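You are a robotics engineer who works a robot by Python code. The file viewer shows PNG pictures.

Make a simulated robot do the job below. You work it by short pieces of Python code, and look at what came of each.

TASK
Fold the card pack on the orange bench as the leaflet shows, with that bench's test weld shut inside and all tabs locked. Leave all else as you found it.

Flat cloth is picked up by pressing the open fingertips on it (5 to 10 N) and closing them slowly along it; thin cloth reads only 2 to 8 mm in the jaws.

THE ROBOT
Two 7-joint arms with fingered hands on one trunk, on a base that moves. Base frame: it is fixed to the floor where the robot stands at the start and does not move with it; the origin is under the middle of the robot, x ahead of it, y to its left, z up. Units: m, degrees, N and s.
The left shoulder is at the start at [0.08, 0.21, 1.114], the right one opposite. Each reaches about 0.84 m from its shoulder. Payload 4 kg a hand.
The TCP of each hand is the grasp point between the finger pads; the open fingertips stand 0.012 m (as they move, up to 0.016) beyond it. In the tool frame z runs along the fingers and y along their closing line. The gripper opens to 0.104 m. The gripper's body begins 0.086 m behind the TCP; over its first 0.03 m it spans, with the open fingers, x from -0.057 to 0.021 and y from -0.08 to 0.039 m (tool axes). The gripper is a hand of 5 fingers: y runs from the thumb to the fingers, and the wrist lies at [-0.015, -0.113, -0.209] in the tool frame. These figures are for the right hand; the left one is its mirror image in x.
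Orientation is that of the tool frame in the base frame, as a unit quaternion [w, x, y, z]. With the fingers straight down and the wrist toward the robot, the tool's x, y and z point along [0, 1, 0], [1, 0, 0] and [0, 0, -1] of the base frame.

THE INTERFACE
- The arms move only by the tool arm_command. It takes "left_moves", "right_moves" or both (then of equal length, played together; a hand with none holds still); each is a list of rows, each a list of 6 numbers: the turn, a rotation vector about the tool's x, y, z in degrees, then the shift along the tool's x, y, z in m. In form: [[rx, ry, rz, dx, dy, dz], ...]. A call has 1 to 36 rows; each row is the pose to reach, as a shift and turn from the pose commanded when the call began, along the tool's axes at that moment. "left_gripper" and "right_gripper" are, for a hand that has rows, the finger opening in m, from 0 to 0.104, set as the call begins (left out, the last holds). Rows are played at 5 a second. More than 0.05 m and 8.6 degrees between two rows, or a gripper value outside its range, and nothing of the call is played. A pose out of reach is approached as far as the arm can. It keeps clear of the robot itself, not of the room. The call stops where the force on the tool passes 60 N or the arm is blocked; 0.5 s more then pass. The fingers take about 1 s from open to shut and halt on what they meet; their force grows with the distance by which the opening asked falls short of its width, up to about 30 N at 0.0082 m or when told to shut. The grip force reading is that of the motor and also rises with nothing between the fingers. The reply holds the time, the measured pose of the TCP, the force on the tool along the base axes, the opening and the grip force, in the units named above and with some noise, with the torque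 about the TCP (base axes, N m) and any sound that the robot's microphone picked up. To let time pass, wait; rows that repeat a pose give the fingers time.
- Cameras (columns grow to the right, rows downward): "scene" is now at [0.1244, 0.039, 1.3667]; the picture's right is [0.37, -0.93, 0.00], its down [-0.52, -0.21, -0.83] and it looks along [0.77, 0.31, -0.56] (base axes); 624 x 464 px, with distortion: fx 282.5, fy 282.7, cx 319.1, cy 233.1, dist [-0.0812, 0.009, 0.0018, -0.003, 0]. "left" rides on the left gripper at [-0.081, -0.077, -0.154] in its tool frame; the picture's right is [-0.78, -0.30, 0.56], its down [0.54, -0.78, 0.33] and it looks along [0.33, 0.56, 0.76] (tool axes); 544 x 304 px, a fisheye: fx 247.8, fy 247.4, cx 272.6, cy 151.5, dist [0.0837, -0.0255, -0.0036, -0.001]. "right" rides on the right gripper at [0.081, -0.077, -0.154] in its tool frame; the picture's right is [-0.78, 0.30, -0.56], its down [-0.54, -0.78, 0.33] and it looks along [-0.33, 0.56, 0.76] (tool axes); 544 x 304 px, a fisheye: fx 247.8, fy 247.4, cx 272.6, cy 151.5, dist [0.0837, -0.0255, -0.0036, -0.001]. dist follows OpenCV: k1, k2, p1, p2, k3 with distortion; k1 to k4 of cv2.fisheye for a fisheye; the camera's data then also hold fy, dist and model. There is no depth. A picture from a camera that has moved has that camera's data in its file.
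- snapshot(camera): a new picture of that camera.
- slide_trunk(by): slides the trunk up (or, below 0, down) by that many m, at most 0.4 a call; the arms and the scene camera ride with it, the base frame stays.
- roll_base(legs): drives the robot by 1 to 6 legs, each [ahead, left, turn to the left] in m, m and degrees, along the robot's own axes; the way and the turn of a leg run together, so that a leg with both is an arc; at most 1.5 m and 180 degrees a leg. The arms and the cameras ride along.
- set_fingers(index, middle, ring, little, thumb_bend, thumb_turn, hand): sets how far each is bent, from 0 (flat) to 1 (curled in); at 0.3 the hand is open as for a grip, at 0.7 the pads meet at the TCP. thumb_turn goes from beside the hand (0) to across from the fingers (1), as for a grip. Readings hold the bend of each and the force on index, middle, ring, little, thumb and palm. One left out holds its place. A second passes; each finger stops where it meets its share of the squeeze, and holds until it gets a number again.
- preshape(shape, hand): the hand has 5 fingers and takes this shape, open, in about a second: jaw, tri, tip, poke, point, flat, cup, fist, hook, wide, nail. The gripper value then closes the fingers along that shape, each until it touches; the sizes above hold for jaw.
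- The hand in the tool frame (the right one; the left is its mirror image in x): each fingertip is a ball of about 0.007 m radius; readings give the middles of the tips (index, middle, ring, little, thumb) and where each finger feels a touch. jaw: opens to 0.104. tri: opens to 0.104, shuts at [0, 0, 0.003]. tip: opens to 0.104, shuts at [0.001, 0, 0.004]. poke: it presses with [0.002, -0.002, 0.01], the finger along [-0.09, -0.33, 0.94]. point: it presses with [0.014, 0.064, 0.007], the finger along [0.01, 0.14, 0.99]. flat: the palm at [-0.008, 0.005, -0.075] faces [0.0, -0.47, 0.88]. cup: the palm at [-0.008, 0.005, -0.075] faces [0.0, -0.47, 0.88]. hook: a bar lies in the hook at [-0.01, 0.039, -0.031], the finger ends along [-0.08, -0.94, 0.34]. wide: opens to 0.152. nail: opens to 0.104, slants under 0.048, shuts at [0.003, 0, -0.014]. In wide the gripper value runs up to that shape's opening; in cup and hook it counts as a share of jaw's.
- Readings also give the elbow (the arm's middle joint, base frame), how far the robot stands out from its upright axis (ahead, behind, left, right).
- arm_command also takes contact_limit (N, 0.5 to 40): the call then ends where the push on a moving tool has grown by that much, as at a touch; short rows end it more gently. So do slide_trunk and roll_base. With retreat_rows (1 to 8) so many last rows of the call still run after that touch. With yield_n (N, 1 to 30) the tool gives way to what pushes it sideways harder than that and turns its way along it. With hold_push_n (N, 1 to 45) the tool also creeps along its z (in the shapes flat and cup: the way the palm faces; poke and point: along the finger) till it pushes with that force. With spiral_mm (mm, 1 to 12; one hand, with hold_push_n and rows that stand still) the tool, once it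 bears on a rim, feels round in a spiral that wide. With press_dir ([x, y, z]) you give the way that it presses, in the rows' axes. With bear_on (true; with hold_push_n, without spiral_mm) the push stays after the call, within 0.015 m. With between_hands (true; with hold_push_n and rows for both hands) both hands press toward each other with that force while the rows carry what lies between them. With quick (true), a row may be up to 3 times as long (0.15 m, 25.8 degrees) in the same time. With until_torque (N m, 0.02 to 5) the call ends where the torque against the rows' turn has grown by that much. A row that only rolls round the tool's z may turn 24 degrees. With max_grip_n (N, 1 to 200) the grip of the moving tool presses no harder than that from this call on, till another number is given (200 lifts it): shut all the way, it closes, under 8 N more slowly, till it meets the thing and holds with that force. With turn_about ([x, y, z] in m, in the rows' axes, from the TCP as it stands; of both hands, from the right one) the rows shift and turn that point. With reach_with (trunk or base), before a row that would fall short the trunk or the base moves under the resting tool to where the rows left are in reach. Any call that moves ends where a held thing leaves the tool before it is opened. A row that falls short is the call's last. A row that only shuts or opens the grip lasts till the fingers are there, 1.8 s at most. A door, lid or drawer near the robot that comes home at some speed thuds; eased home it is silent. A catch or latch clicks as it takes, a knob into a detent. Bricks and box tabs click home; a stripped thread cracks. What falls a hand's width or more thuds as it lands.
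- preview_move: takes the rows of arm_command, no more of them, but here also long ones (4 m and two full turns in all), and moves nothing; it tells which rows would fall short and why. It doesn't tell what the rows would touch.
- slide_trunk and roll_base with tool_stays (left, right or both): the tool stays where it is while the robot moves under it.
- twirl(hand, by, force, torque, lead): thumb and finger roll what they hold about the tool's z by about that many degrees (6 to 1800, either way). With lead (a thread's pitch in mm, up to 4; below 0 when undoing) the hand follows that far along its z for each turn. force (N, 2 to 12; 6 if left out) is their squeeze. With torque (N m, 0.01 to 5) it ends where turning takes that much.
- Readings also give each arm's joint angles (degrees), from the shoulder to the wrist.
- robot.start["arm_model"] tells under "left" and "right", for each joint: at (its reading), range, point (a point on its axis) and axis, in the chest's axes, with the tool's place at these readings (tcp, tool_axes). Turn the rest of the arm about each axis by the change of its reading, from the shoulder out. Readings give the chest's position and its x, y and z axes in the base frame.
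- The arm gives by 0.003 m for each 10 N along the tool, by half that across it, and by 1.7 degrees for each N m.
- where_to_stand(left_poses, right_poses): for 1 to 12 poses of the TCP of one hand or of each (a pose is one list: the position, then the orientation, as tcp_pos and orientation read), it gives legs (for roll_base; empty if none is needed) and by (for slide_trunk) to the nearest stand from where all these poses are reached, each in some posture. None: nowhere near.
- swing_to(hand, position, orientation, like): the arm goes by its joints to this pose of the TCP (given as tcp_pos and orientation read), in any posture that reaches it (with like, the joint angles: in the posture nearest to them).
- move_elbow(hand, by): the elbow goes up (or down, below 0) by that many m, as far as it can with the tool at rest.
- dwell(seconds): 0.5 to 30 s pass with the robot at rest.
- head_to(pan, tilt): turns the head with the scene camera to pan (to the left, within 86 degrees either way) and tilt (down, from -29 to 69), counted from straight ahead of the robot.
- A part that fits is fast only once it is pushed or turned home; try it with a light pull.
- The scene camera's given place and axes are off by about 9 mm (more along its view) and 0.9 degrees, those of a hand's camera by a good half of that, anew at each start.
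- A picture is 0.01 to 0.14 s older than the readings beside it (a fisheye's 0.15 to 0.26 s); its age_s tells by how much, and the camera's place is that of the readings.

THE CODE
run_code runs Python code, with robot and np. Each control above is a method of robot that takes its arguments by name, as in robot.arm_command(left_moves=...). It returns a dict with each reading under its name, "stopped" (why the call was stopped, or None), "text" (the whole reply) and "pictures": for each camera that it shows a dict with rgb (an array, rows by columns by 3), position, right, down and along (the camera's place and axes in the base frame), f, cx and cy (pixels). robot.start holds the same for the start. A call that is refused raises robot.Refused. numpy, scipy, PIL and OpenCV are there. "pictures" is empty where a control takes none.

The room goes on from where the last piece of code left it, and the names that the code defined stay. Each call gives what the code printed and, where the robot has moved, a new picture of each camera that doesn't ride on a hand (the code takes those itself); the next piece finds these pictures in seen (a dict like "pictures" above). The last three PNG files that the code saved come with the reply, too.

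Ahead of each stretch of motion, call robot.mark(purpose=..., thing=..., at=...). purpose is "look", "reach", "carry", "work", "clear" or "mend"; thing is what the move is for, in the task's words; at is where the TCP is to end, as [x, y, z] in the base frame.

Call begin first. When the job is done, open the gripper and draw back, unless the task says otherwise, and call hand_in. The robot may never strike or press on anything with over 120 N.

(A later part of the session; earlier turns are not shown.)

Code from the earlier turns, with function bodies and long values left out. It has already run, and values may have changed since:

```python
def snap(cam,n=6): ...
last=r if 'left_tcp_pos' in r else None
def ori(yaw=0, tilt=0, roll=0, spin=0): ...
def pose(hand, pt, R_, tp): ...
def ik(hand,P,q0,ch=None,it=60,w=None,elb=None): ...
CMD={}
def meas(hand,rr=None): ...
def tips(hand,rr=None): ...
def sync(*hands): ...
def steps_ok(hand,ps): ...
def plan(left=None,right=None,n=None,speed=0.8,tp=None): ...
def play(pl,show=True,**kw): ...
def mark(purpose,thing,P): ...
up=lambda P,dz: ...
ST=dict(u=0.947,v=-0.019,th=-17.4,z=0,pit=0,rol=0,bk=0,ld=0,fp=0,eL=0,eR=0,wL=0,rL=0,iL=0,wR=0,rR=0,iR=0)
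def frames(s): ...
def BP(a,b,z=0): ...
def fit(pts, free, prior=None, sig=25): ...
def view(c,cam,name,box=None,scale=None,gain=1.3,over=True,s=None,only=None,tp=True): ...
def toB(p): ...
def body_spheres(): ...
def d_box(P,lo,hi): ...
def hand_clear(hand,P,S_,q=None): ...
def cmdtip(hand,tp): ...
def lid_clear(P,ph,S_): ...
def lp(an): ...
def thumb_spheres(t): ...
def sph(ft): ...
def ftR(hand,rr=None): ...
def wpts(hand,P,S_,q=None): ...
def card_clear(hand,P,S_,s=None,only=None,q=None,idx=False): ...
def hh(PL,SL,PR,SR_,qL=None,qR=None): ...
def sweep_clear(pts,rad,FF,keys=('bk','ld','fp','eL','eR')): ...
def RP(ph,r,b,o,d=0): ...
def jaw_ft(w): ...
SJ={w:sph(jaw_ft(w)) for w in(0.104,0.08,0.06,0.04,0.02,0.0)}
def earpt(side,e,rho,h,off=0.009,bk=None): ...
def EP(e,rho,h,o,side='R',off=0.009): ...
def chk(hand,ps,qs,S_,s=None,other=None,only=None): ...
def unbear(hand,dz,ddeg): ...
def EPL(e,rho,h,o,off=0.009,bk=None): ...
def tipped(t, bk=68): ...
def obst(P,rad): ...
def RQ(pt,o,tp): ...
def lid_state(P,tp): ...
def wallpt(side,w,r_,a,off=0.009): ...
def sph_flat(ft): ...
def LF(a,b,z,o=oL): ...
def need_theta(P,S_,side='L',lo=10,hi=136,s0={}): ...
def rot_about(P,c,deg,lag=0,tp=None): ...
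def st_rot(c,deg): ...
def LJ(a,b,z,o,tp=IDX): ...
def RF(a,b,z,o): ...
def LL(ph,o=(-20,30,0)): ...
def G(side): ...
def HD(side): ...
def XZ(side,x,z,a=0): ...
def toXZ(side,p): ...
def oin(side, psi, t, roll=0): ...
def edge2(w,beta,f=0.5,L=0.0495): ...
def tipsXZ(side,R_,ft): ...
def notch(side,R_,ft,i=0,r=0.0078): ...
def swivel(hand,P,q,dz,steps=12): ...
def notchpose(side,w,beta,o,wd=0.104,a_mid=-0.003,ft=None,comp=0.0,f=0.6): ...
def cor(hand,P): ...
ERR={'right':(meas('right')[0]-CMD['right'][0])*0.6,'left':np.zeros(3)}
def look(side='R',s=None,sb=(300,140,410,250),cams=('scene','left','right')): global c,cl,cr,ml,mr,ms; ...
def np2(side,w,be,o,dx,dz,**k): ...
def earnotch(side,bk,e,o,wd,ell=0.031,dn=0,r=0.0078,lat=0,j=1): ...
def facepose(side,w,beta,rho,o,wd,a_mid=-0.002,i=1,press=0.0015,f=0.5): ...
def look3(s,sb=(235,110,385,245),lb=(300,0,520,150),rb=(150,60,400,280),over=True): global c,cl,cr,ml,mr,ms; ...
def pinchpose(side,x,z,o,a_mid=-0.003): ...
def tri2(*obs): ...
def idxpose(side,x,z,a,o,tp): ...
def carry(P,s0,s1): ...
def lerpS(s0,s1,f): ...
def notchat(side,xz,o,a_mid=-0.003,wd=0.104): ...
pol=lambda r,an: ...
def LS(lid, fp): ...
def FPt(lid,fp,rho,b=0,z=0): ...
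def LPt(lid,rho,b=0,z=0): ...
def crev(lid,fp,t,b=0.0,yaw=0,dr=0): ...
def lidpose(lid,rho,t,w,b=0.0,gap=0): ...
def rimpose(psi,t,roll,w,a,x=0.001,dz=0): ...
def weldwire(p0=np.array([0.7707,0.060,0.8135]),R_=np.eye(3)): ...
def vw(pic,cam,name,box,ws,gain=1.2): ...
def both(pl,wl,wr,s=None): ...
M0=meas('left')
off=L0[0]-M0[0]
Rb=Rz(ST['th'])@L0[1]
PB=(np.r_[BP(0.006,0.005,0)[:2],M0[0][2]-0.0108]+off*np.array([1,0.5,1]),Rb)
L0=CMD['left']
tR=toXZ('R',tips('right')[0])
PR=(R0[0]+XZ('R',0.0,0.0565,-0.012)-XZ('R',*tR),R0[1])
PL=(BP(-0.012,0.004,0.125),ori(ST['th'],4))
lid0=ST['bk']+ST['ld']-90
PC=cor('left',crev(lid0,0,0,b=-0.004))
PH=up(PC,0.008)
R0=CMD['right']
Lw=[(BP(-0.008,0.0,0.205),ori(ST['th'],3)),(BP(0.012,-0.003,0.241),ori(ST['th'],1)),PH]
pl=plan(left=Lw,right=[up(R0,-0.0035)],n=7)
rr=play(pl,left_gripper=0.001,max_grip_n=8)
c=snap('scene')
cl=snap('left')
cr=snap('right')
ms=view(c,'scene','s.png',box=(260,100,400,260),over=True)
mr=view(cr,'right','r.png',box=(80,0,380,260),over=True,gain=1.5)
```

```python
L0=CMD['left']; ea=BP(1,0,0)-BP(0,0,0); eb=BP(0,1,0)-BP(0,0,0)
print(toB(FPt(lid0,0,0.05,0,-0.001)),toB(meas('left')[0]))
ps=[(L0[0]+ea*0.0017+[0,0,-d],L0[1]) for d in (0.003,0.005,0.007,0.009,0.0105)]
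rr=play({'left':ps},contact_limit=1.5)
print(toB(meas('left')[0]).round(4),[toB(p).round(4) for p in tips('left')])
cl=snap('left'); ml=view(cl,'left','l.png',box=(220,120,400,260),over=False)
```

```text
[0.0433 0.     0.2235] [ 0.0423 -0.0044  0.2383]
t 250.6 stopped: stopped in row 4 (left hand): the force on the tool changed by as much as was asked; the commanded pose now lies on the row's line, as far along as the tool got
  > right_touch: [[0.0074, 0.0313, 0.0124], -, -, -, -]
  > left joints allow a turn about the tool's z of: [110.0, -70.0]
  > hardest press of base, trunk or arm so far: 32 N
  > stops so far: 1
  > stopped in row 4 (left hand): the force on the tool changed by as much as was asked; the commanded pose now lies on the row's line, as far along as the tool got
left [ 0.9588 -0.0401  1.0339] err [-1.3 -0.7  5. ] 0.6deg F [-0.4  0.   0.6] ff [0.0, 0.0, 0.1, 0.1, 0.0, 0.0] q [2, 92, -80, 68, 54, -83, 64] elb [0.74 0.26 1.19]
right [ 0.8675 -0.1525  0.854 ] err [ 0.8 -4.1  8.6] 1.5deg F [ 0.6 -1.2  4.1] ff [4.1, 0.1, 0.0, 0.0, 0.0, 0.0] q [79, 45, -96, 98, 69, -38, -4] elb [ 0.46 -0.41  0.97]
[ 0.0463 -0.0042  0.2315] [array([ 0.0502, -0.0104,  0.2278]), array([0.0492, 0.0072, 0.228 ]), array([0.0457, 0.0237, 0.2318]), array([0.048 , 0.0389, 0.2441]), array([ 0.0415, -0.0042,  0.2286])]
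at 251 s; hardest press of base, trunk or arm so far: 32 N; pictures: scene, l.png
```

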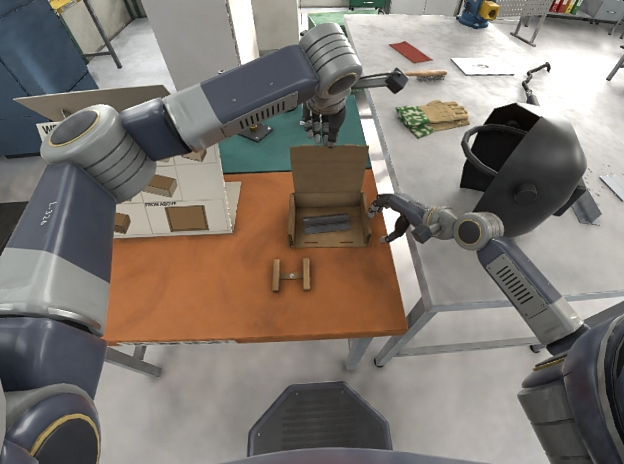

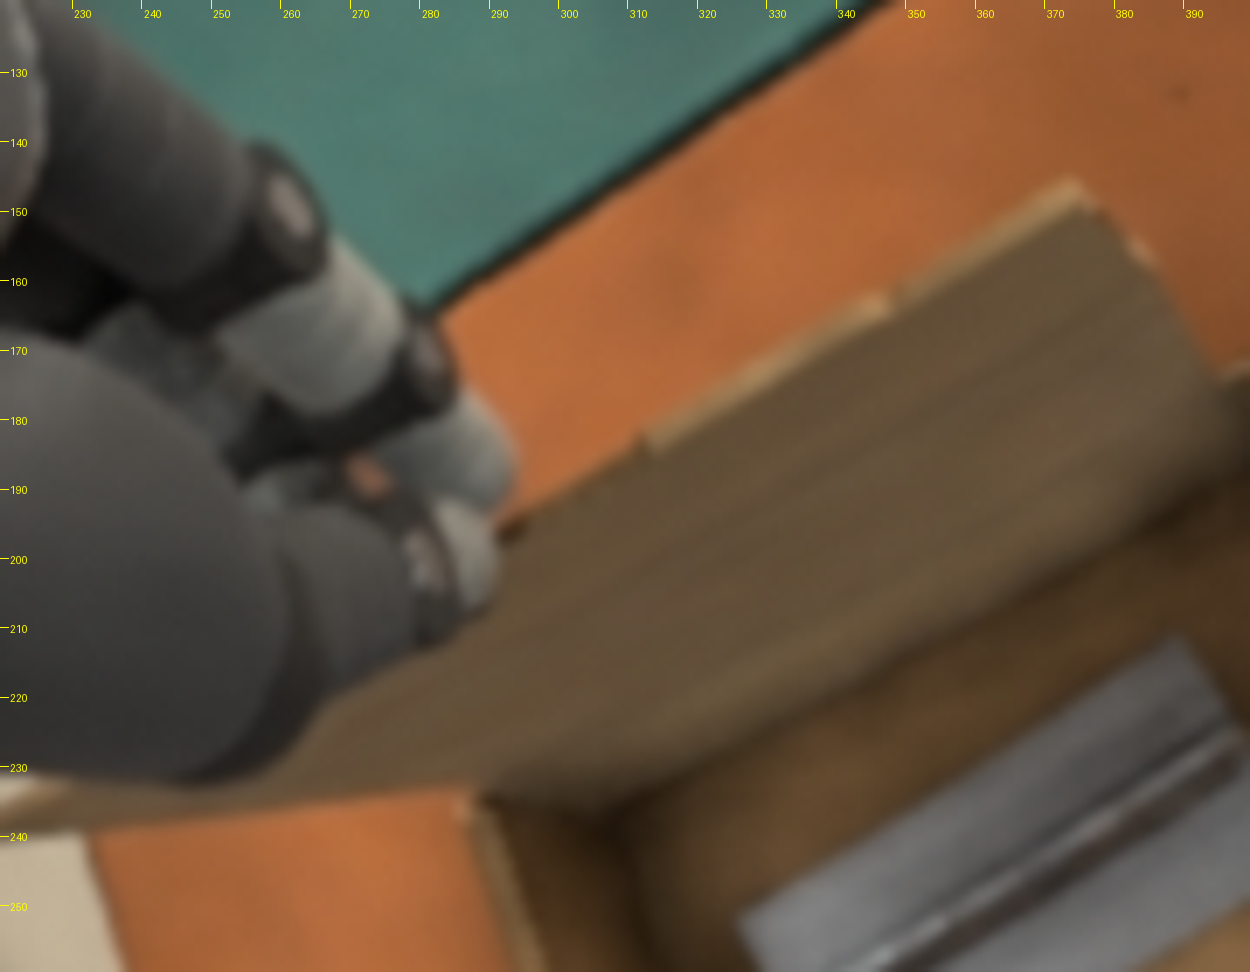

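```python
sync('left'); L0=CMD['left']; CMD['right']=up(R0,0.0005)
Hh=toB(LPt(0,0)); print('hinge',Hh)
E0=np.array([0.0455,toB(L0[0])[1],0.2227]); Et=L0[1].T@(BP(*E0)-L0[0]); print('edge in tool',Et)
r0=np.hypot(E0[0]-Hh[0],E0[2]-Hh[2]); g0=np.degrees(np.arctan2(Hh[0]-E0[0],E0[2]-Hh[2])); print(r0,g0)
def pol(g,dr,t):
    R_=ori(ST['th'],t); r=r0-dr; return (BP(Hh[0]-r*np.sin(np.radians(g)),E0[1],Hh[2]+r*np.cos(np.radians(g)))-R_@Et,R_)
rows=[(g0,0.0012,0.3),(10.5,0.0018,1),(15,0.0022,4),(20,0.003,8),(24,0.005,12),(27,0.009,17),(28.5,0.014,21)]
pl={'left':[pol(*r) for r in rows],'right':[up(CMD['right'],-d) for d in (0.002,0.004,0.004,0.004,0.004,0.004,0.004)]}
print(steps_ok('left',pl['left']))
both(pl,0,0.06,[LS(l,f) for l,f in [(8,0),(10,1),(14,4),(18,8),(19,18),(18,32),(16,45)]])
```

```text
hinge [0.0694 0.     0.0535]
edge in tool [-0.0001 -0.0008  0.0088]
0.17090731212350851 8.027565646210272
True
0 ('fp', -0.0014) ('leaf', 0.1961) | ('rR', -0.0072) ('bench', 0.0264) 0.0761 hh 0.1549 [2, 91, -80, 68, 54, -82, 63] [77, 45, -95, 97, 69, -38, -3]
1 ('fp', -0.0012) ('leaf', 0.1959) | ('rR', -0.0052) ('bench', 0.0244) 0.076 hh 0.1526 [3, 91, -81, 71, 54, -83, 65] [77, 45, -96, 97, 69, -38, -4]
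2 ('fp', -0.0026) ('leaf', 0.1953) | ('rR', -0.0052) ('bench', 0.0244) 0.076 hh 0.1464 [5, 91, -82, 77, 50, -83, 70] [77, 45, -96, 97, 69, -38, -4]
3 ('fp', -0.0035) ('leaf', 0.1947) | ('rR', -0.0052) ('bench', 0.0244) 0.076 hh 0.1396 [6, 90, -84, 84, 46, -84, 76] [77, 45, -96, 97, 69, -38, -4]
4 ('fp', -0.0035) ('leaf', 0.1942) | ('rR', -0.0052) ('bench', 0.0244) 0.076 hh 0.1339 [7, 89, -87, 89, 41, -84, 81] [77, 45, -96, 97, 69, -38, -4]
5 ('fp', -0.0036) ('leaf', 0.1945) | ('rR', -0.0052) ('bench', 0.0244) 0.076 hh 0.1142 [7, 88, -90, 93, 34, -85, 87] [77, 45, -96, 97, 69, -38, -4]
6 ('fp', -0.0038) ('bench', 0.1886) | ('rR', -0.0052) ('bench', 0.0244) 0.076 hh 0.0976 [7, 87, -93, 96, 28, -86, 91] [77, 45, -96, 97, 69, -38, -4]
at 251 s; hardest press of base, trunk or arm so far: 32 N; pictures: none, as the robot has not moved
```

```python
mark('work','front flap of the lid',pol(33,0.072,35))
rr=play(pl)
print(toB(meas('left')[0]).round(4),[toB(p).round(4) for p in tips('left')],toXZ('R',tips('right')[0]))
look3(LS(16,42),sb=(260,100,400,260),lb=(170,100,450,304),rb=(80,0,400,260))
```

```text
t 252.4 stopped: None
  > left_touch: [-, [0.0104, -0.0018, 0.0069], -, -, [0.0001, -0.0019, 0.0062]]
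  > right_touch: [[0.0063, 0.0441, 0.0108], -, -, -, -]
  > left joints allow a turn about the tool's z of: [220.0, -110.0]
  > right joints allow a turn about the tool's z of: [160.0, -170.0]
  > hardest press of base, trunk or arm so far: 32 N
  > stops so far: 1
left [ 0.9048 -0.0377  1.0062] err [0.1 0.8 3.9] 0.6deg F [-2.8  3.1  7.1] ff [0.1, 4.9, 0.1, 0.0, 11.5, 0.1] q [8, 87, -92, 96, 28, -86, 90] elb [0.73 0.29 1.17]
right [ 0.8674 -0.1507  0.8511] err [ 0.7 -2.3  5.7] 1.5deg F [ 2.1 -0.7  2.1] ff [2.8, 0.1, 0.0, 0.1, 0.0, 0.1] q [79, 45, -96, 98, 69, -37, -4] elb [ 0.46 -0.41  0.98]
[-0.0078 -0.0033  0.2038] [array([-0.0029, -0.0097,  0.2018]), array([-0.0038,  0.0079,  0.2014]), array([-0.0096,  0.0249,  0.2031]), array([-0.01  ,  0.0388,  0.2155]), array([-0.0111, -0.002 ,  0.199 ])] [-0.0007  0.0588 -0.007 ]
at 252 s; hardest press of base, trunk or arm so far: 32 N; pictures: scene, s.png, l.png, r.png
```

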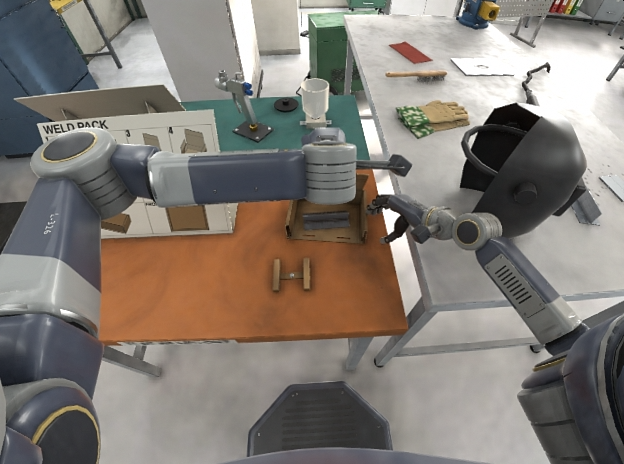

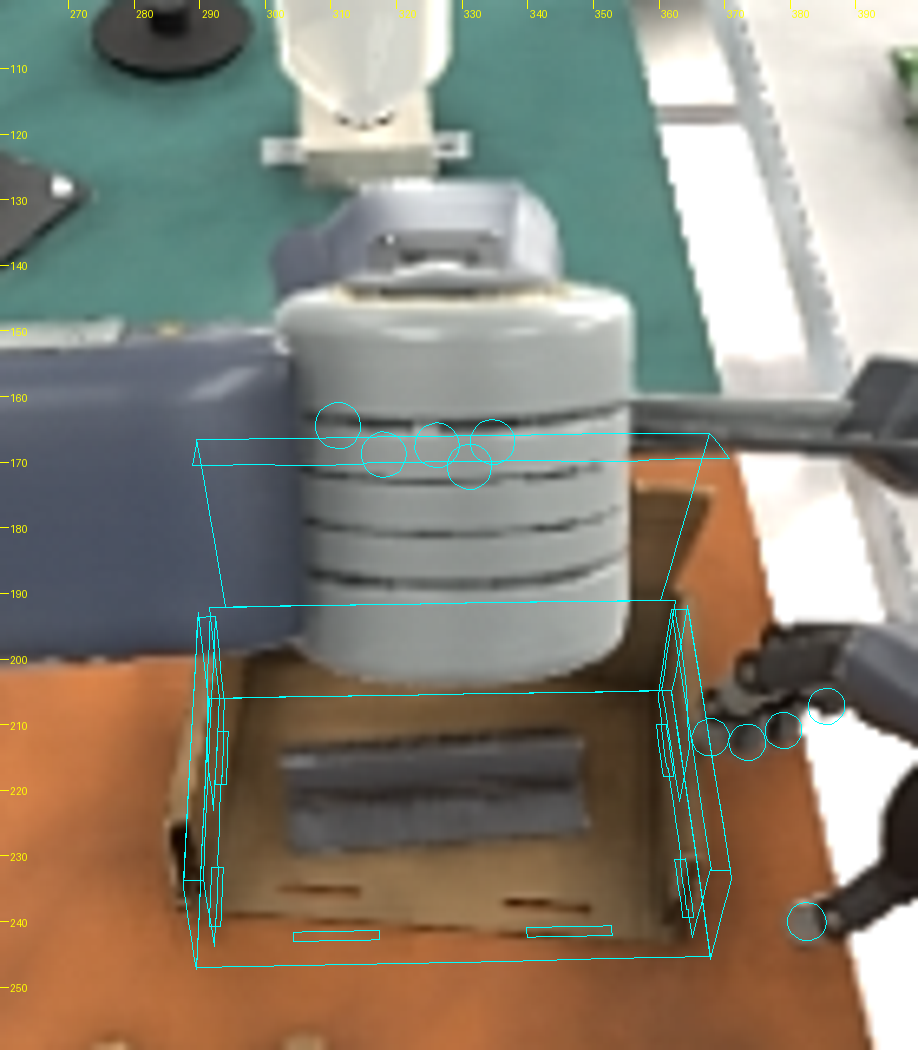

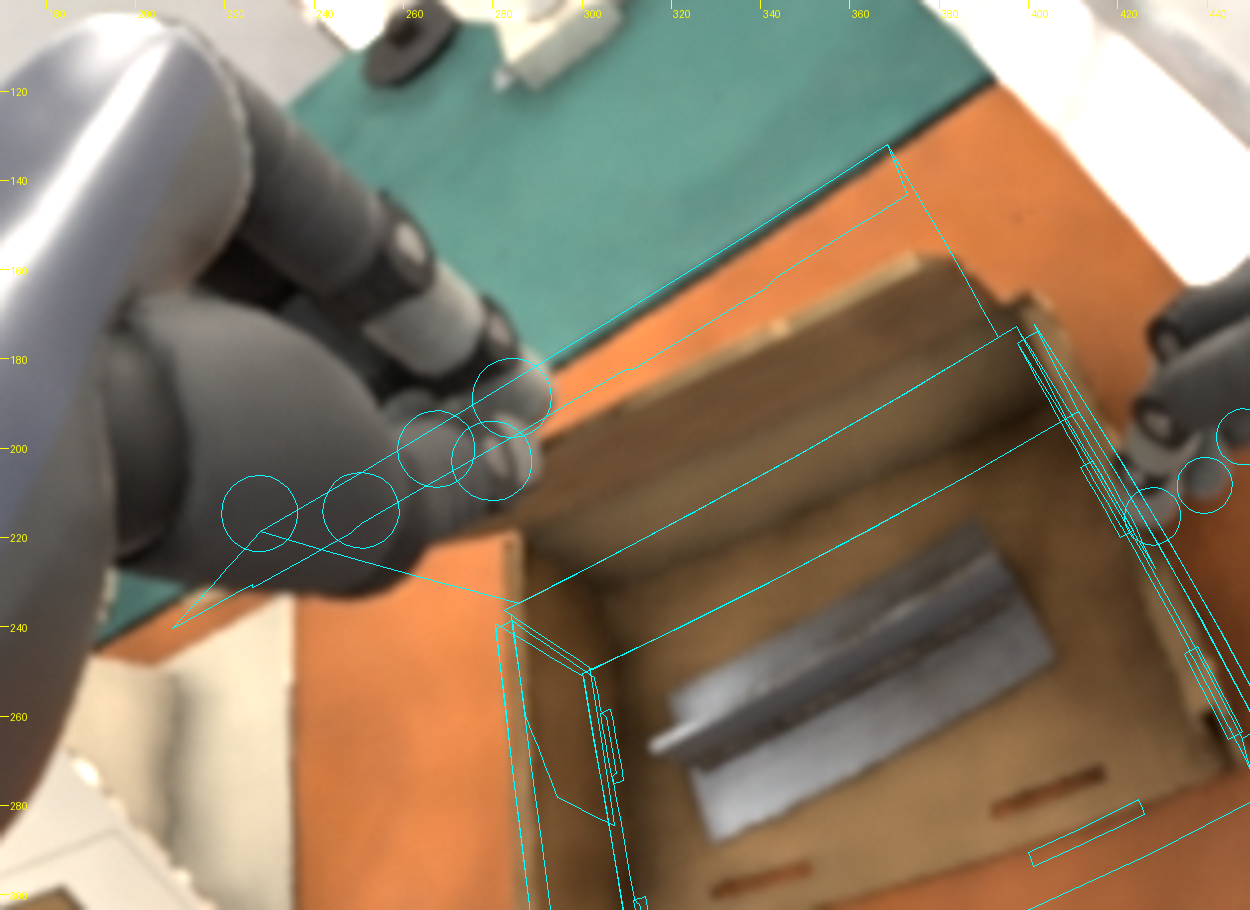

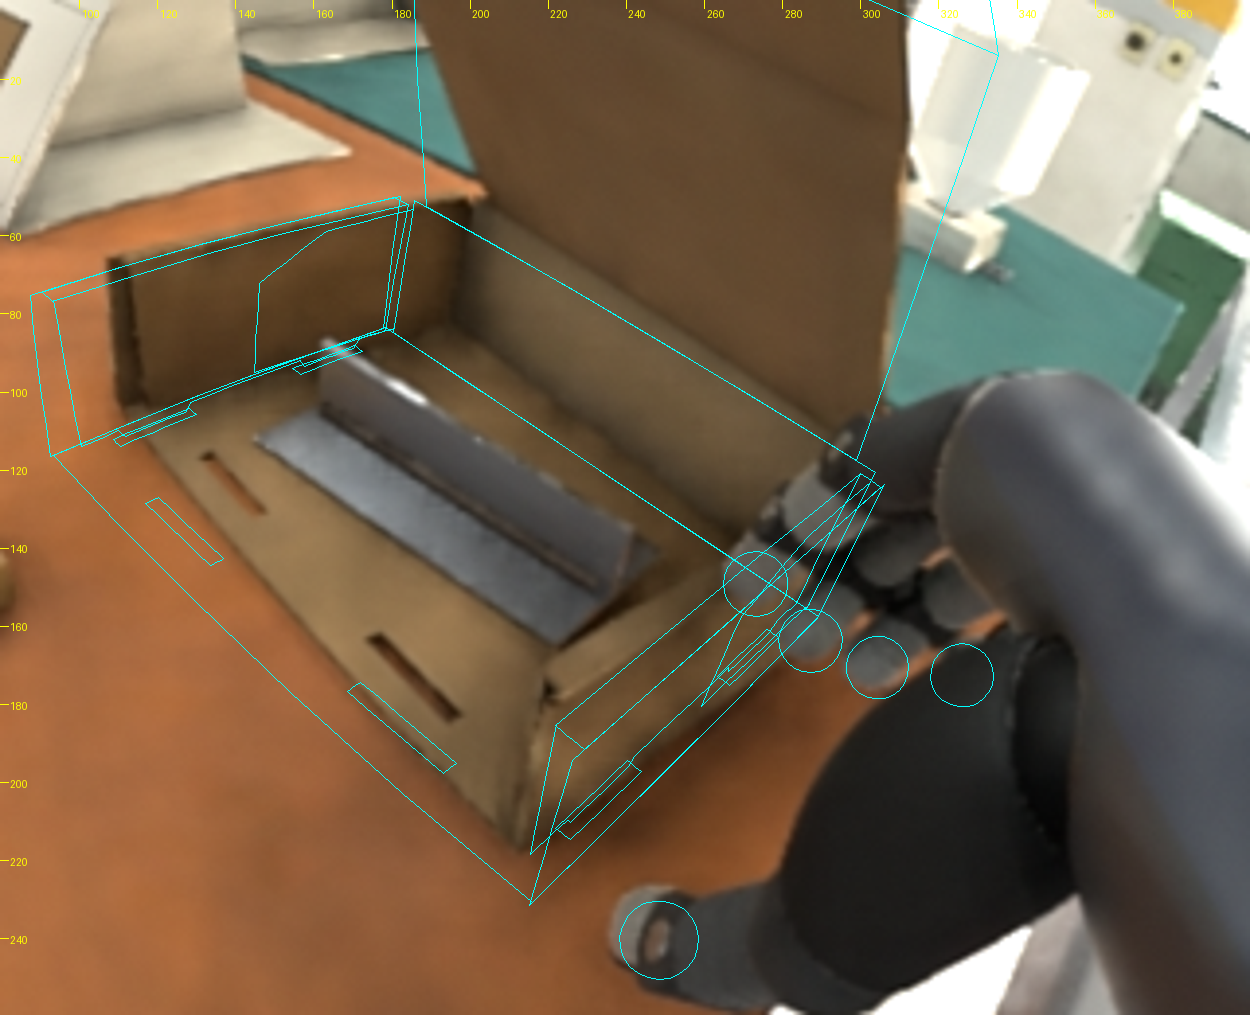

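```python
ST0=dict(ST)
pts=[(cl,'left',ml(711,893),'base',-0.0545,0.0615),(cl,'left',ml(812,868),'base',-0.0545,0.0285),(cl,'left',ml(992,813),'base',-0.0545,-0.0285),(cl,'left',ml(1104,772),'base',-0.0545,-0.0615),
 (cr,'right',mr(372,636),'base',-0.0545,-0.0285),(cr,'right',mr(456,719),'base',-0.0545,-0.0615),(cr,'right',mr(205,454),'base',-0.0545,0.0615),(cr,'right',mr(263,514),'base',-0.0545,0.0285),
 (c,'scene',ms(280,886),'base',-0.0545,0.0615),(c,'scene',ms(360,892),'base',-0.0545,0.0285),(c,'scene',ms(504,901),'base',-0.0545,-0.0285),(c,'scene',ms(591,910),'base',-0.0545,-0.0615)]
fit(pts,['u','v','th'],sig=1000)
ST.update(ld=30,fp=5)
fit([(cl,'left',ml(921,262),'fp',0.05,-0.085),(cr,'right',mr(908,120),'ld',0.122,-0.0877),(cr,'right',mr(487,195),'ld',0,0.0877),(c,'scene',ms(711,493),'fp',0.05,-0.085)],['bk','ld','fp'],sig=100)
look3({},sb=(260,140,400,260),lb=(200,120,450,304),rb=(80,0,400,260))
print(toXZ('R',tips('right')[0]),[toB(p).round(4) for p in tips('left')])
```

```text
{'u': 0.9311, 'v': -0.0336, 'th': -7.8} res [-0.7  1.5 -1.5  1.6 -0.9  1.6 -1.1  2.   2.2  0.8  1.4  0.7  1.7  0.5  0.7  0.6 -0.5 -0.4  0.  -0.4  0.2 -0.3 -0.3 -0.7]
{'bk': 91.9, 'ld': 31.2, 'fp': 1.7} res [-1.6  1.   0.6  0.7 -0.   1.9  1.1 -0.6]
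[ 0.003   0.0588 -0.0146] [array([-0.02  , -0.0134,  0.2018]), array([-0.0227,  0.004 ,  0.2014]), array([-0.0304,  0.0203,  0.2031]), array([-0.0323,  0.034 ,  0.2155]), array([-0.029 , -0.0067,  0.199 ])]
at 252 s; hardest press of base, trunk or arm so far: 32 N; pictures: s.png, l.png, r.png
```

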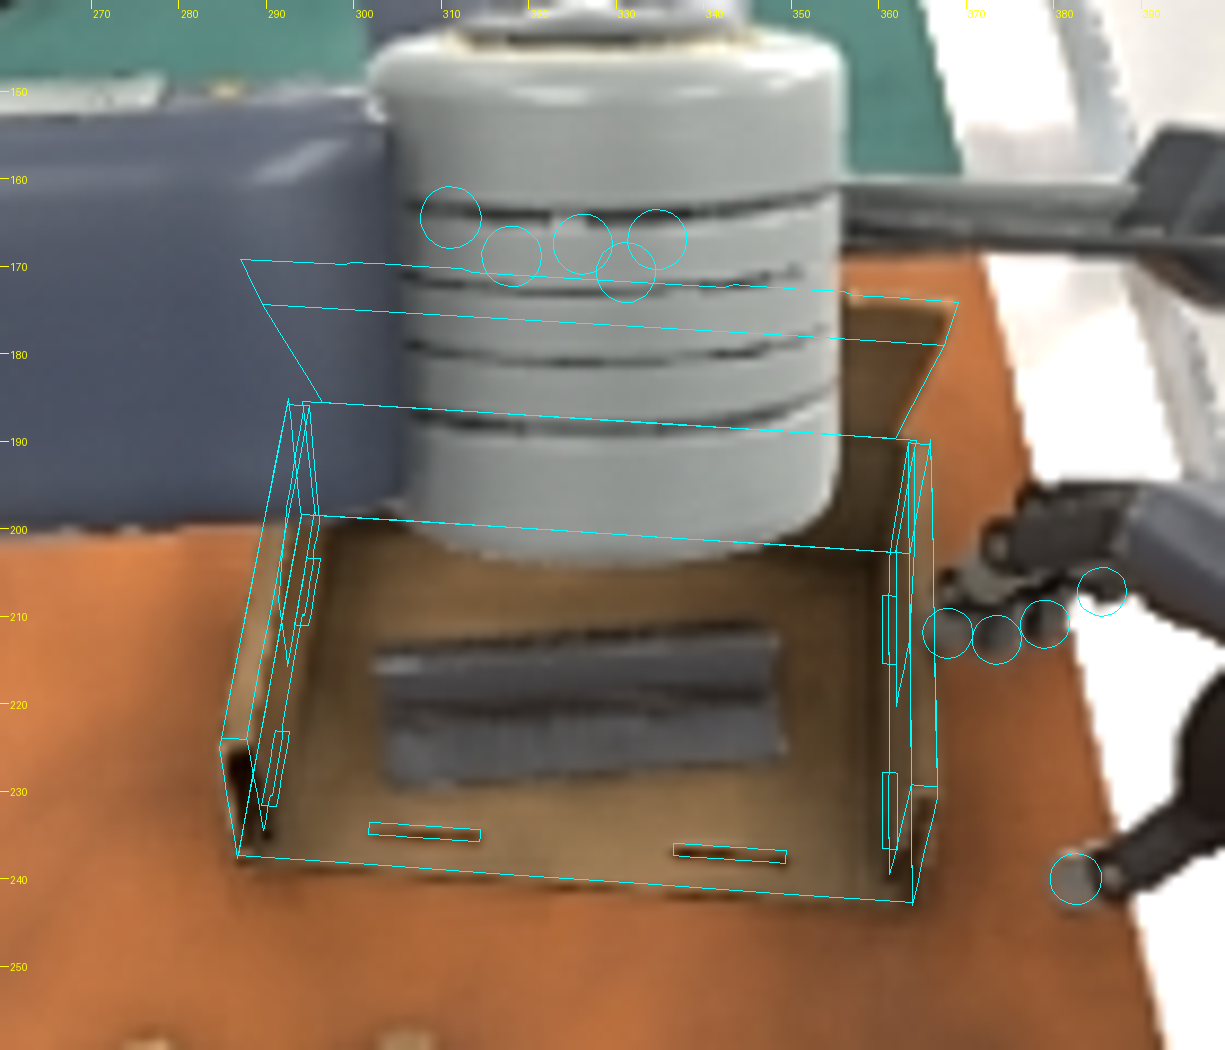

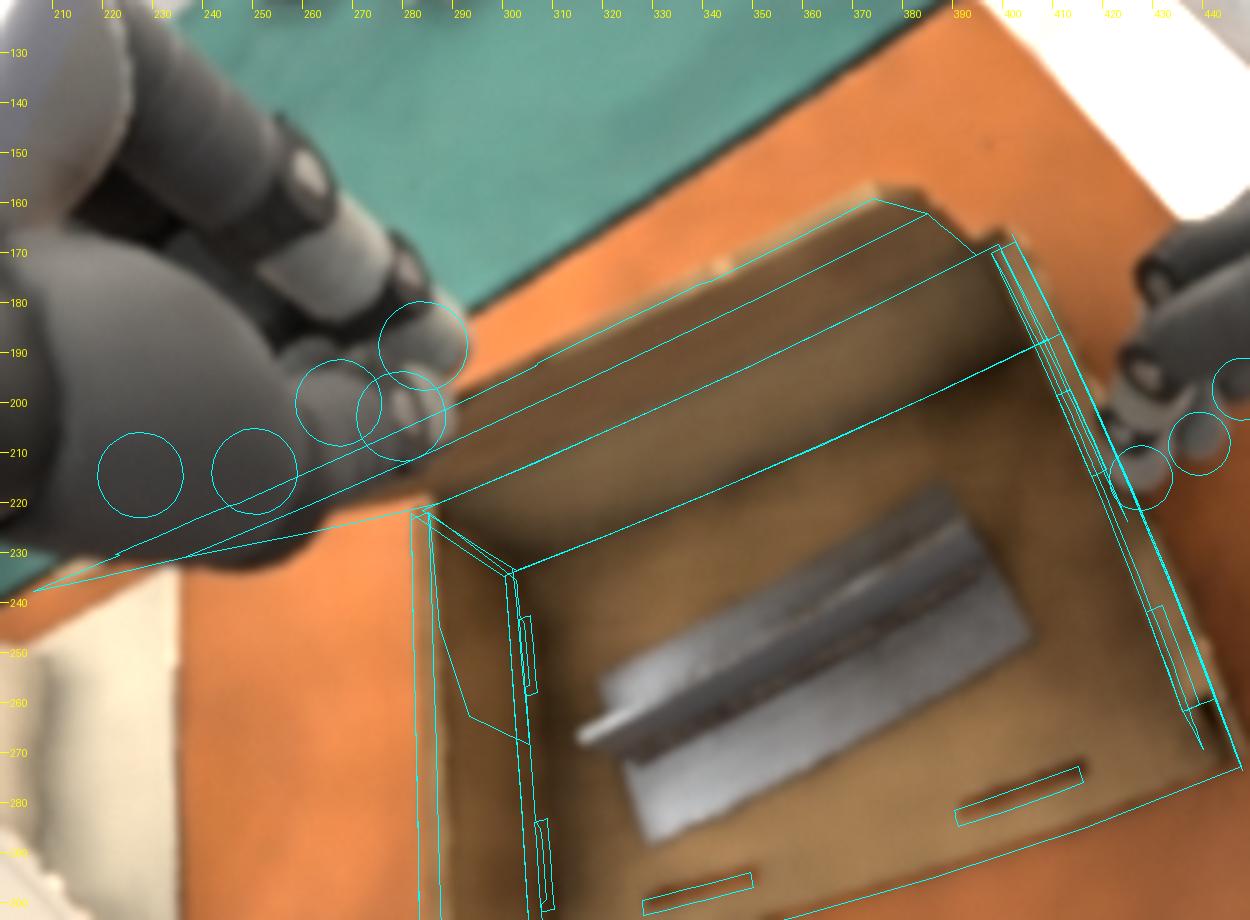

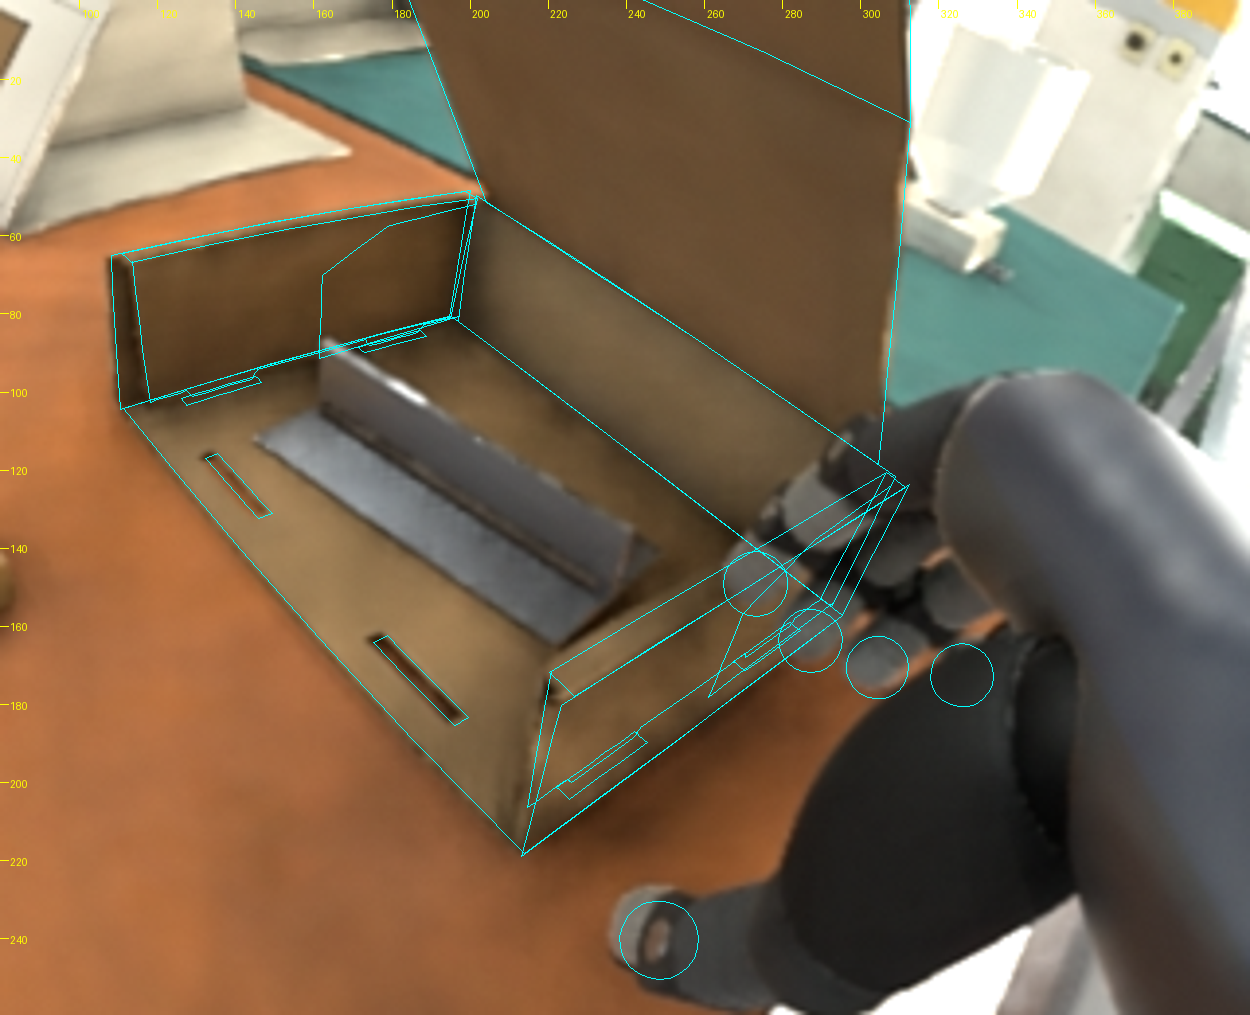

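```python
ST['bk']=90; ST['ld']=33
ea=BP(1,0,0)-BP(0,0,0); eb=BP(0,1,0)-BP(0,0,0)
PTP=np.array([0,0,0.003])
def pin(lid,fp,rho,t,b=-0.004): return pose('left',FPt(lid,fp,rho,b,-0.001),ori(ST['th'],t),PTP)
Fm=frames({**ST,**LS(33,2)})['fp']
for nm,P in(('meas',meas('left')),('cmd',CMD['left'])): print(nm,((P[0]+P[1]@PTP-Fm[0])@Fm[1]).round(4))
qR_=np.array(last['right_joint angles'],float); PRn=(CMD['right'][0]+eb*0.0045+ea*0.008,CMD['right'][1])
q=np.array(last['left_joint angles'],float)
for lid,fp,rho,t in [(24,2,0.045,30),(11,0,0.035,40),(5,15,0.035,50),(0,30,0.035,54),(-6,50,0.035,55),(-9,70,0.035,57),(-10,90,0.035,60)]:
    P=pin(lid,fp,rho,t); q,e=ik('left',P,q); s=LS(lid,fp)
    pts,rad=wpts('left',P,SJ[0],None); F=frames({**ST,**s})['fp']; ql=(pts-F[0])@F[1]; d=d_box(ql,[0,-0.0877,-0.002],[0.05,0.0877,0])-rad
    nb=len(body_spheres())
    print(lid,fp,t,'delta',lid+fp-t,q.round().astype(int).tolist(),round(e,4),'idx',d[nb:nb+8].round(4)[3:],'thumb',d[-11:].round(4)[:5],'lid',card_clear('left',P,SJ[0],s,['ld'],q),'hh',hh(P,SJ[0],PRn,SJ[0.06],q,qR_),min(hand_clear('left',P,SJ[0],q).values()))
```

```text
meas [ 0.0517 -0.0075 -0.005 ]
cmd [ 0.0484 -0.0083 -0.0028]
24 2 30 delta -4 [12, 86, -97, 98, 17, -77, 92] 0.0001 idx [ 0.0321  0.0321  0.0192  0.0071 -0.0009] thumb [-0.001   0.0057  0.0147  0.0147  0.0228] lid {'ld': 0.0373} hh 0.0907 0.1834
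11 0 40 delta -29 [10, 83, -102, 92, 3, -73, 98] 0.0001 idx [ 0.0219  0.0219  0.0093 -0.0002 -0.0014] thumb [-0.0019  0.0074  0.0167  0.0167  0.0238] lid {'ld': 0.024} hh 0.0735 0.187
5 15 50 delta -30 [10, 80, -107, 90, -12, -75, 106] 0.0001 idx [ 0.0218  0.0218  0.0092 -0.0005 -0.0014] thumb [-0.0019  0.0074  0.0168  0.0168  0.024 ] lid {'ld': 0.0238} hh 0.0529 0.1866
0 30 54 delta -24 [9, 78, -109, 88, -17, -76, 110] 0.0 idx [ 0.0223  0.0223  0.0099  0.0011 -0.0012] thumb [-0.0016  0.0073  0.0161  0.0161  0.0226] lid {'ld': 0.0247} hh 0.0465 0.1869
-6 50 55 delta -11 [8, 77, -109, 86, -19, -75, 111] 0.0 idx [ 0.0241  0.0241  0.0124  0.0043 -0.0009] thumb [-0.0011  0.0062  0.0136  0.0136  0.0192] lid {'ld': 0.0265} hh 0.0452 0.1819
-9 70 57 delta 4 [8, 76, -111, 84, -23, -76, 114] 0.0 idx [ 0.0272  0.0272  0.0159  0.0072 -0.0011] thumb [-0.001   0.004   0.0097  0.0097  0.0158] lid {'ld': 0.0272} hh 0.0409 0.1647
-10 90 60 delta 20 [7, 74, -113, 82, -28, -78, 117] 0.0 idx [ 0.0311  0.0311  0.0199  0.0091 -0.0018] thumb [-0.0016  0.0006  0.0061  0.0061  0.013 ] lid {'ld': 0.0251} hh 0.0387 0.141
at 252 s; hardest press of base, trunk or arm so far: 32 N; pictures: none, as the robot has not moved
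```

```python
ERR['left']=np.zeros(3)
L0=CMD['left']; R0=CMD['right']
PA=pin(11,0,0.035,40)
mark('mend','front flap of the lid',PA)
rr=play({'left':[L0]},left_gripper=0.012,max_grip_n=25)
if rr['stopped'] is None:
    ps=[pin(30.5,1,0.046,23.5,-0.007),pin(27,1,0.043,27,-0.006),pin(22,0,0.040,31,-0.005),pin(17,0,0.0375,35),pin(13,0,0.0355,38.5),PA]
    rs=[(R0[0]+eb*x+ea*a+[0,0,z],R0[1]) for x,a,z in [(0,0,0.005),(0.003,0.005,0.008),(0.0045,0.008,0.005),(0.0045,0.008,0.001),(0.0045,0.008,-0.0015),(0.0045,0.008,-0.003)]]
    print(steps_ok('left',ps))
    rr=play({'left':ps,'right':rs})
print(np.array(last['left_fingertips']),toXZ('R',tips('right')[0]))
look3(LS(11,0),sb=(260,100,400,260),lb=(170,80,450,304),rb=(80,0,400,260))
```

```text
t 254.7 stopped: None
  > left_mean force: [0.25, 0.11, 1.54]
  > left_touch: [[-0.0057, 0.0074, 0.0074], [0.0103, 0.0101, 0.0085], -, -, -]
  > right_mean force: [1.83, -0.3, 4.99]
  > right_touch: [[0.008, 0.0386, 0.0121], -, -, -, -]
  > left joints allow a turn about the tool's z of: [220.0, -110.0]
  > hardest press of base, trunk or arm so far: 32 N
  > stops so far: 1
left [ 0.9047 -0.0382  1.0096] err [-0.   0.3  7.3] 0.5deg F [ 0.5 -0.9  1. ] ff [0.7, 0.5, 0.0, 0.0, 0.1, 0.1] q [8, 87, -92, 96, 28, -86, 90] elb [0.73 0.28 1.17]
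right [ 0.8675 -0.1516  0.8515] err [ 0.8 -3.2  6.1] 1.7deg F [ 2.1 -1.6  5.7] ff [5.0, 0.0, 0.0, 0.0, 0.0, 0.1] q [79, 45, -96, 98, 69, -37, -4] elb [ 0.46 -0.41  0.98]
True
t 256.8 stopped: None
  > right_touch: [[0.0034, 0.0401, 0.0121], -, -, -, -]
  > left joints allow a turn about the tool's z of: [70.0, -130.0]
  > right joints allow a turn about the tool's z of: [170.0, -160.0]
  > hardest press of base, trunk or arm so far: 32 N
  > stops so far: 1
left [ 0.9663 -0.0426  1.0125] err [-0.5 -0.  -0. ] 0.6deg F [-0.3 -0.2 -0.6] ff [0.0, 0.0, 0.1, 0.0, 0.0, 0.0] q [11, 83, -100, 92, 3, -73, 97] elb [0.73 0.3  1.15]
right [ 0.8752 -0.1471  0.8534] err [-0.  -2.1 11. ] 2.2deg F [-4.2 -2.3 11. ] ff [11.5, 0.1, 0.1, 0.0, 0.0, 0.0] q [77, 45, -94, 97, 69, -37, -5] elb [ 0.47 -0.41  0.97]
[[-0.0059  0.0126  0.0037]
 [ 0.011   0.013   0.0034]
 [ 0.0277  0.0135  0.0002]
 [ 0.043   0.0159 -0.0122]
 [ 0.0003 -0.0137  0.003 ]] [-0.0002  0.061  -0.0106]
at 257 s; hardest press of base, trunk or arm so far: 32 N; pictures: scene, s.png, l.png, r.png
```

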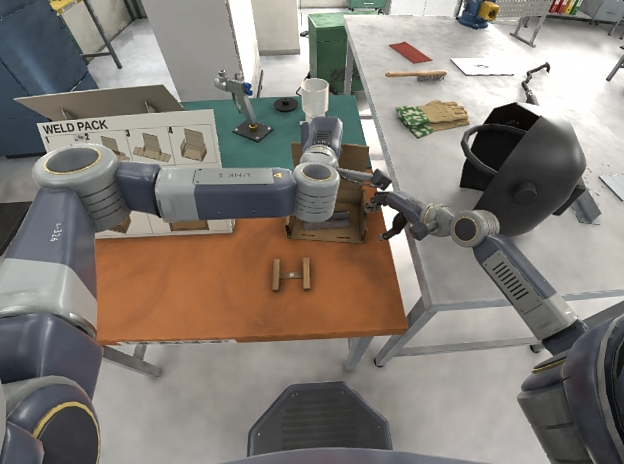

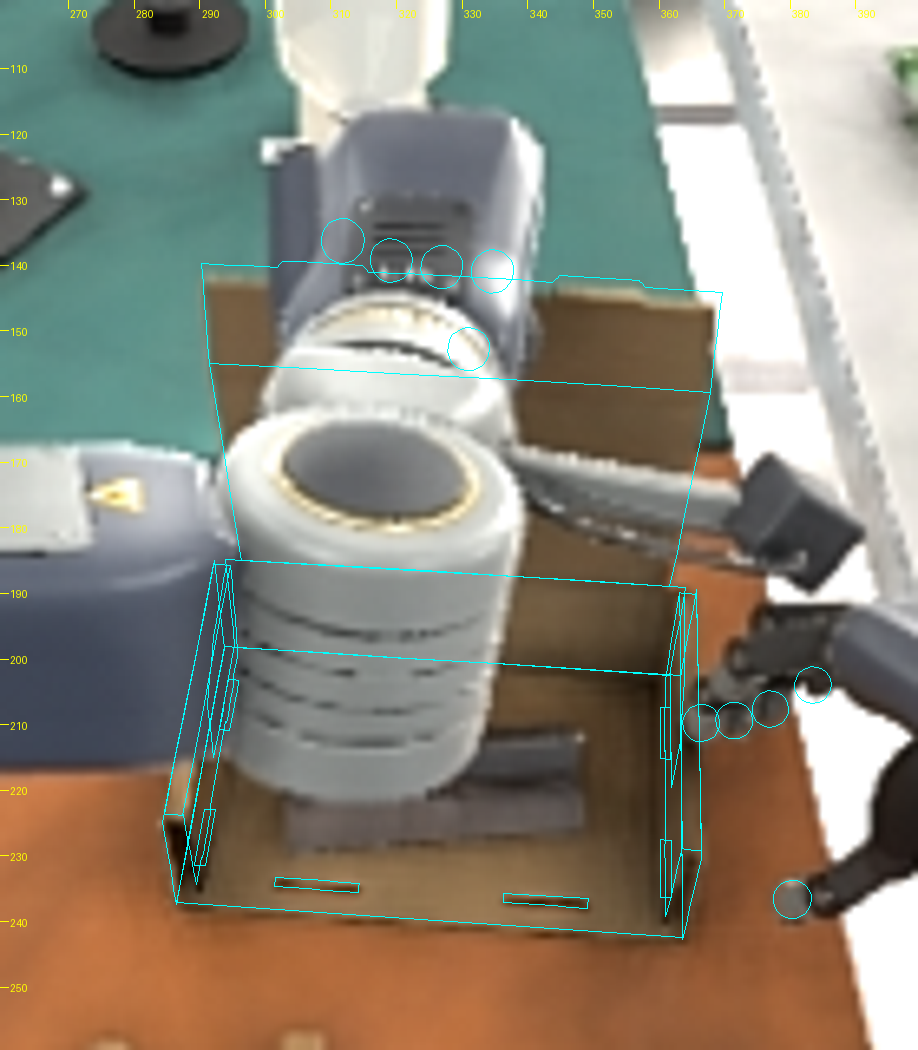

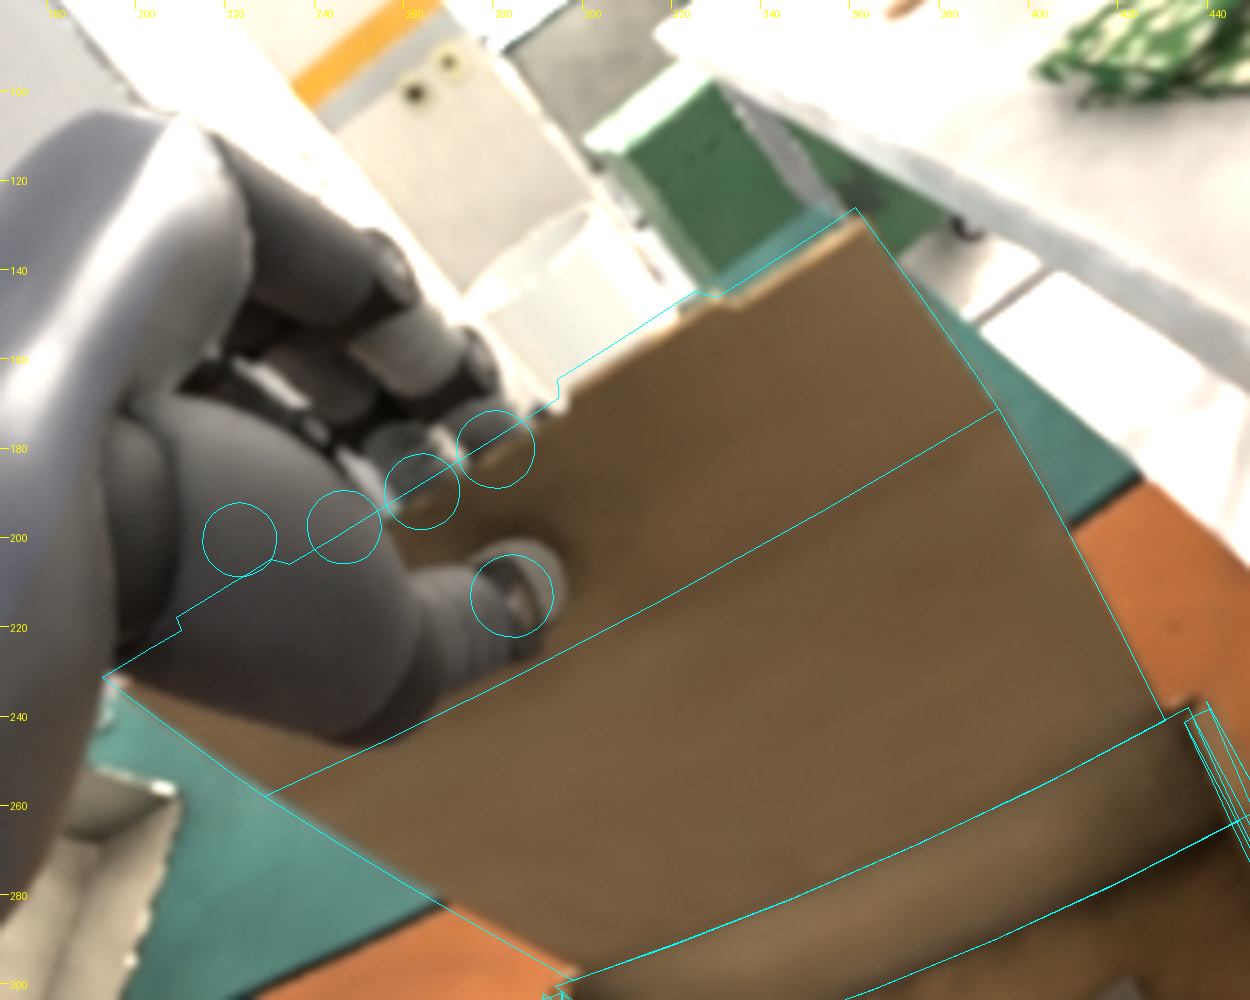

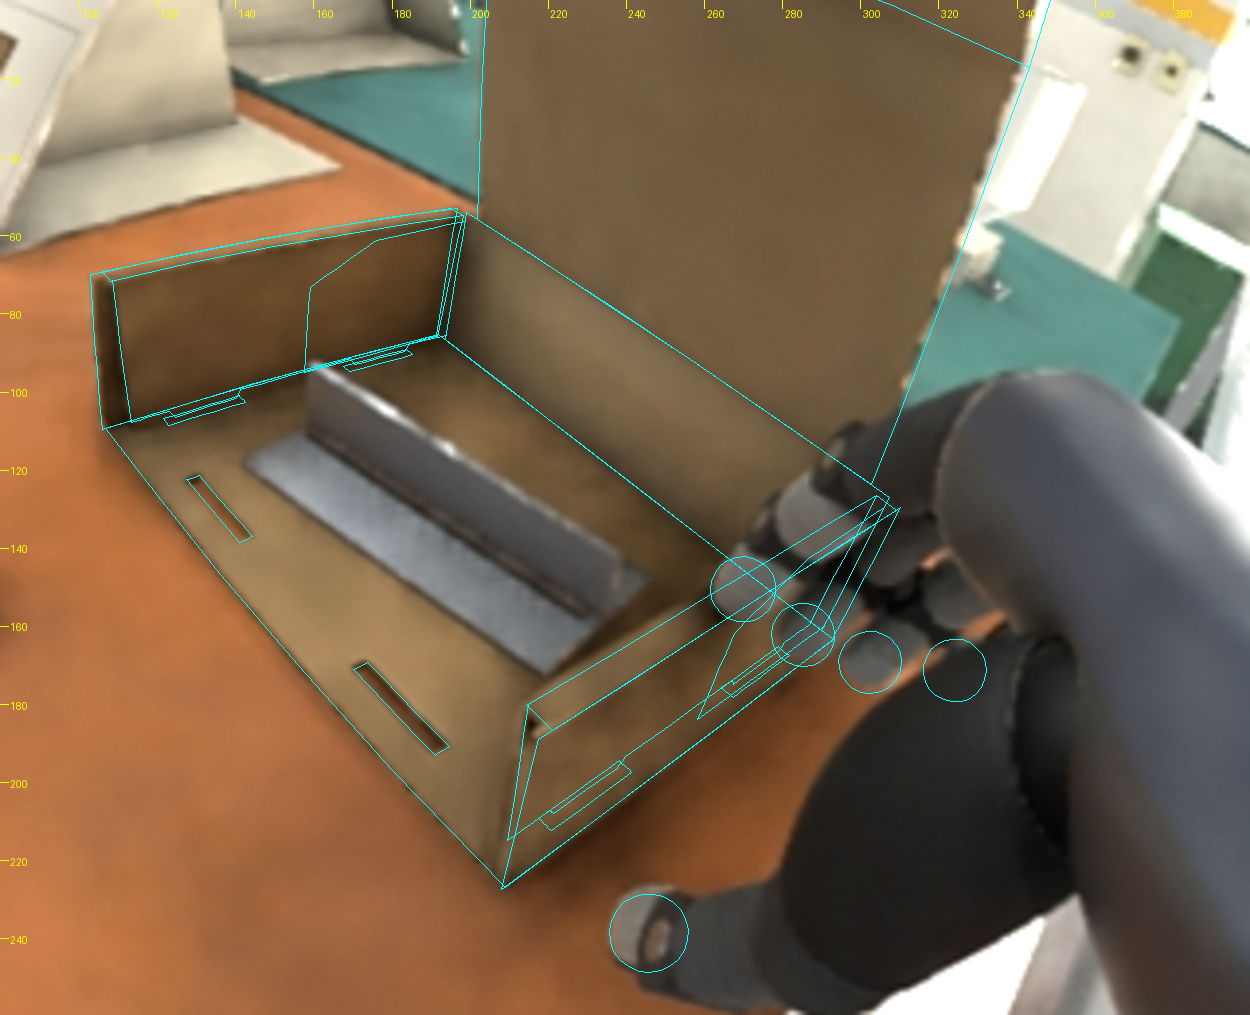

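```python
R0=CMD['right']
PA=pin(12,0,0.032,41)
mark('work','front flap of the lid',pin(-10,90,0.032,60))
rr=play({'left':[PA]*7,'right':[(R0[0]-ea*0.003,R0[1])]*7},left_gripper=0.0,max_grip_n=25)
print(np.array(last['left_fingertips']),toXZ('R',tips('right')[0]),last['left_grasp_force'],last['left_torque'])
look3(LS(12,0),sb=(260,100,400,260),lb=(170,80,450,304),rb=(80,0,400,260))
```

```text
t 259.1 stopped: None
  > left_mean force: [-0.53, 0.02, 0.75]
  > left_touch: [[-0.0069, -0.0002, 0.0026], [0.0121, 0.0024, 0.0001], [0.028, 0.0006, -0.001], [0.0433, 0.0075, -0.0136], [-0.0006, -0.0037, 0.0042]]
  > right_mean force: [-1.09, -1.98, 10.15]
  > right_touch: [[0.003, 0.0408, 0.0104], -, -, -, -]
  > left joints allow a turn about the tool's z of: [70.0, -130.0]
  > right joints allow a turn about the tool's z of: [170.0, -160.0]
  > hardest press of base, trunk or arm so far: 32 N
  > stops so far: 1
left [ 0.9649 -0.0412  1.01  ] err [0.1 1.1 1. ] 0.8deg F [-0.4  1.4  0.2] ff [11.0, 4.6, 4.5, 1.7, 22.6, 0.0] q [11, 82, -101, 92, 1, -73, 97] elb [0.73 0.3  1.15]
right [ 0.8735 -0.1478  0.8519] err [ 1.3 -3.1  9.5] 2.4deg F [-1.7 -1.7 11.5] ff [11.1, 0.0, 0.0, 0.1, 0.0, 0.0] q [78, 44, -95, 97, 69, -37, -5] elb [ 0.47 -0.4   0.97]
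[[-0.0065  0.0038  0.0036]
 [ 0.0119  0.0051  0.0015]
 [ 0.0284  0.0049  0.0007]
 [ 0.0433  0.0107 -0.012 ]
 [-0.0002 -0.0075  0.0017]] [ 0.0006  0.0598 -0.0111] 24.6 [0.06, 0.13, -0.18]
at 259 s; hardest press of base, trunk or arm so far: 32 N; pictures: scene, s.png, l.png, r.png
```

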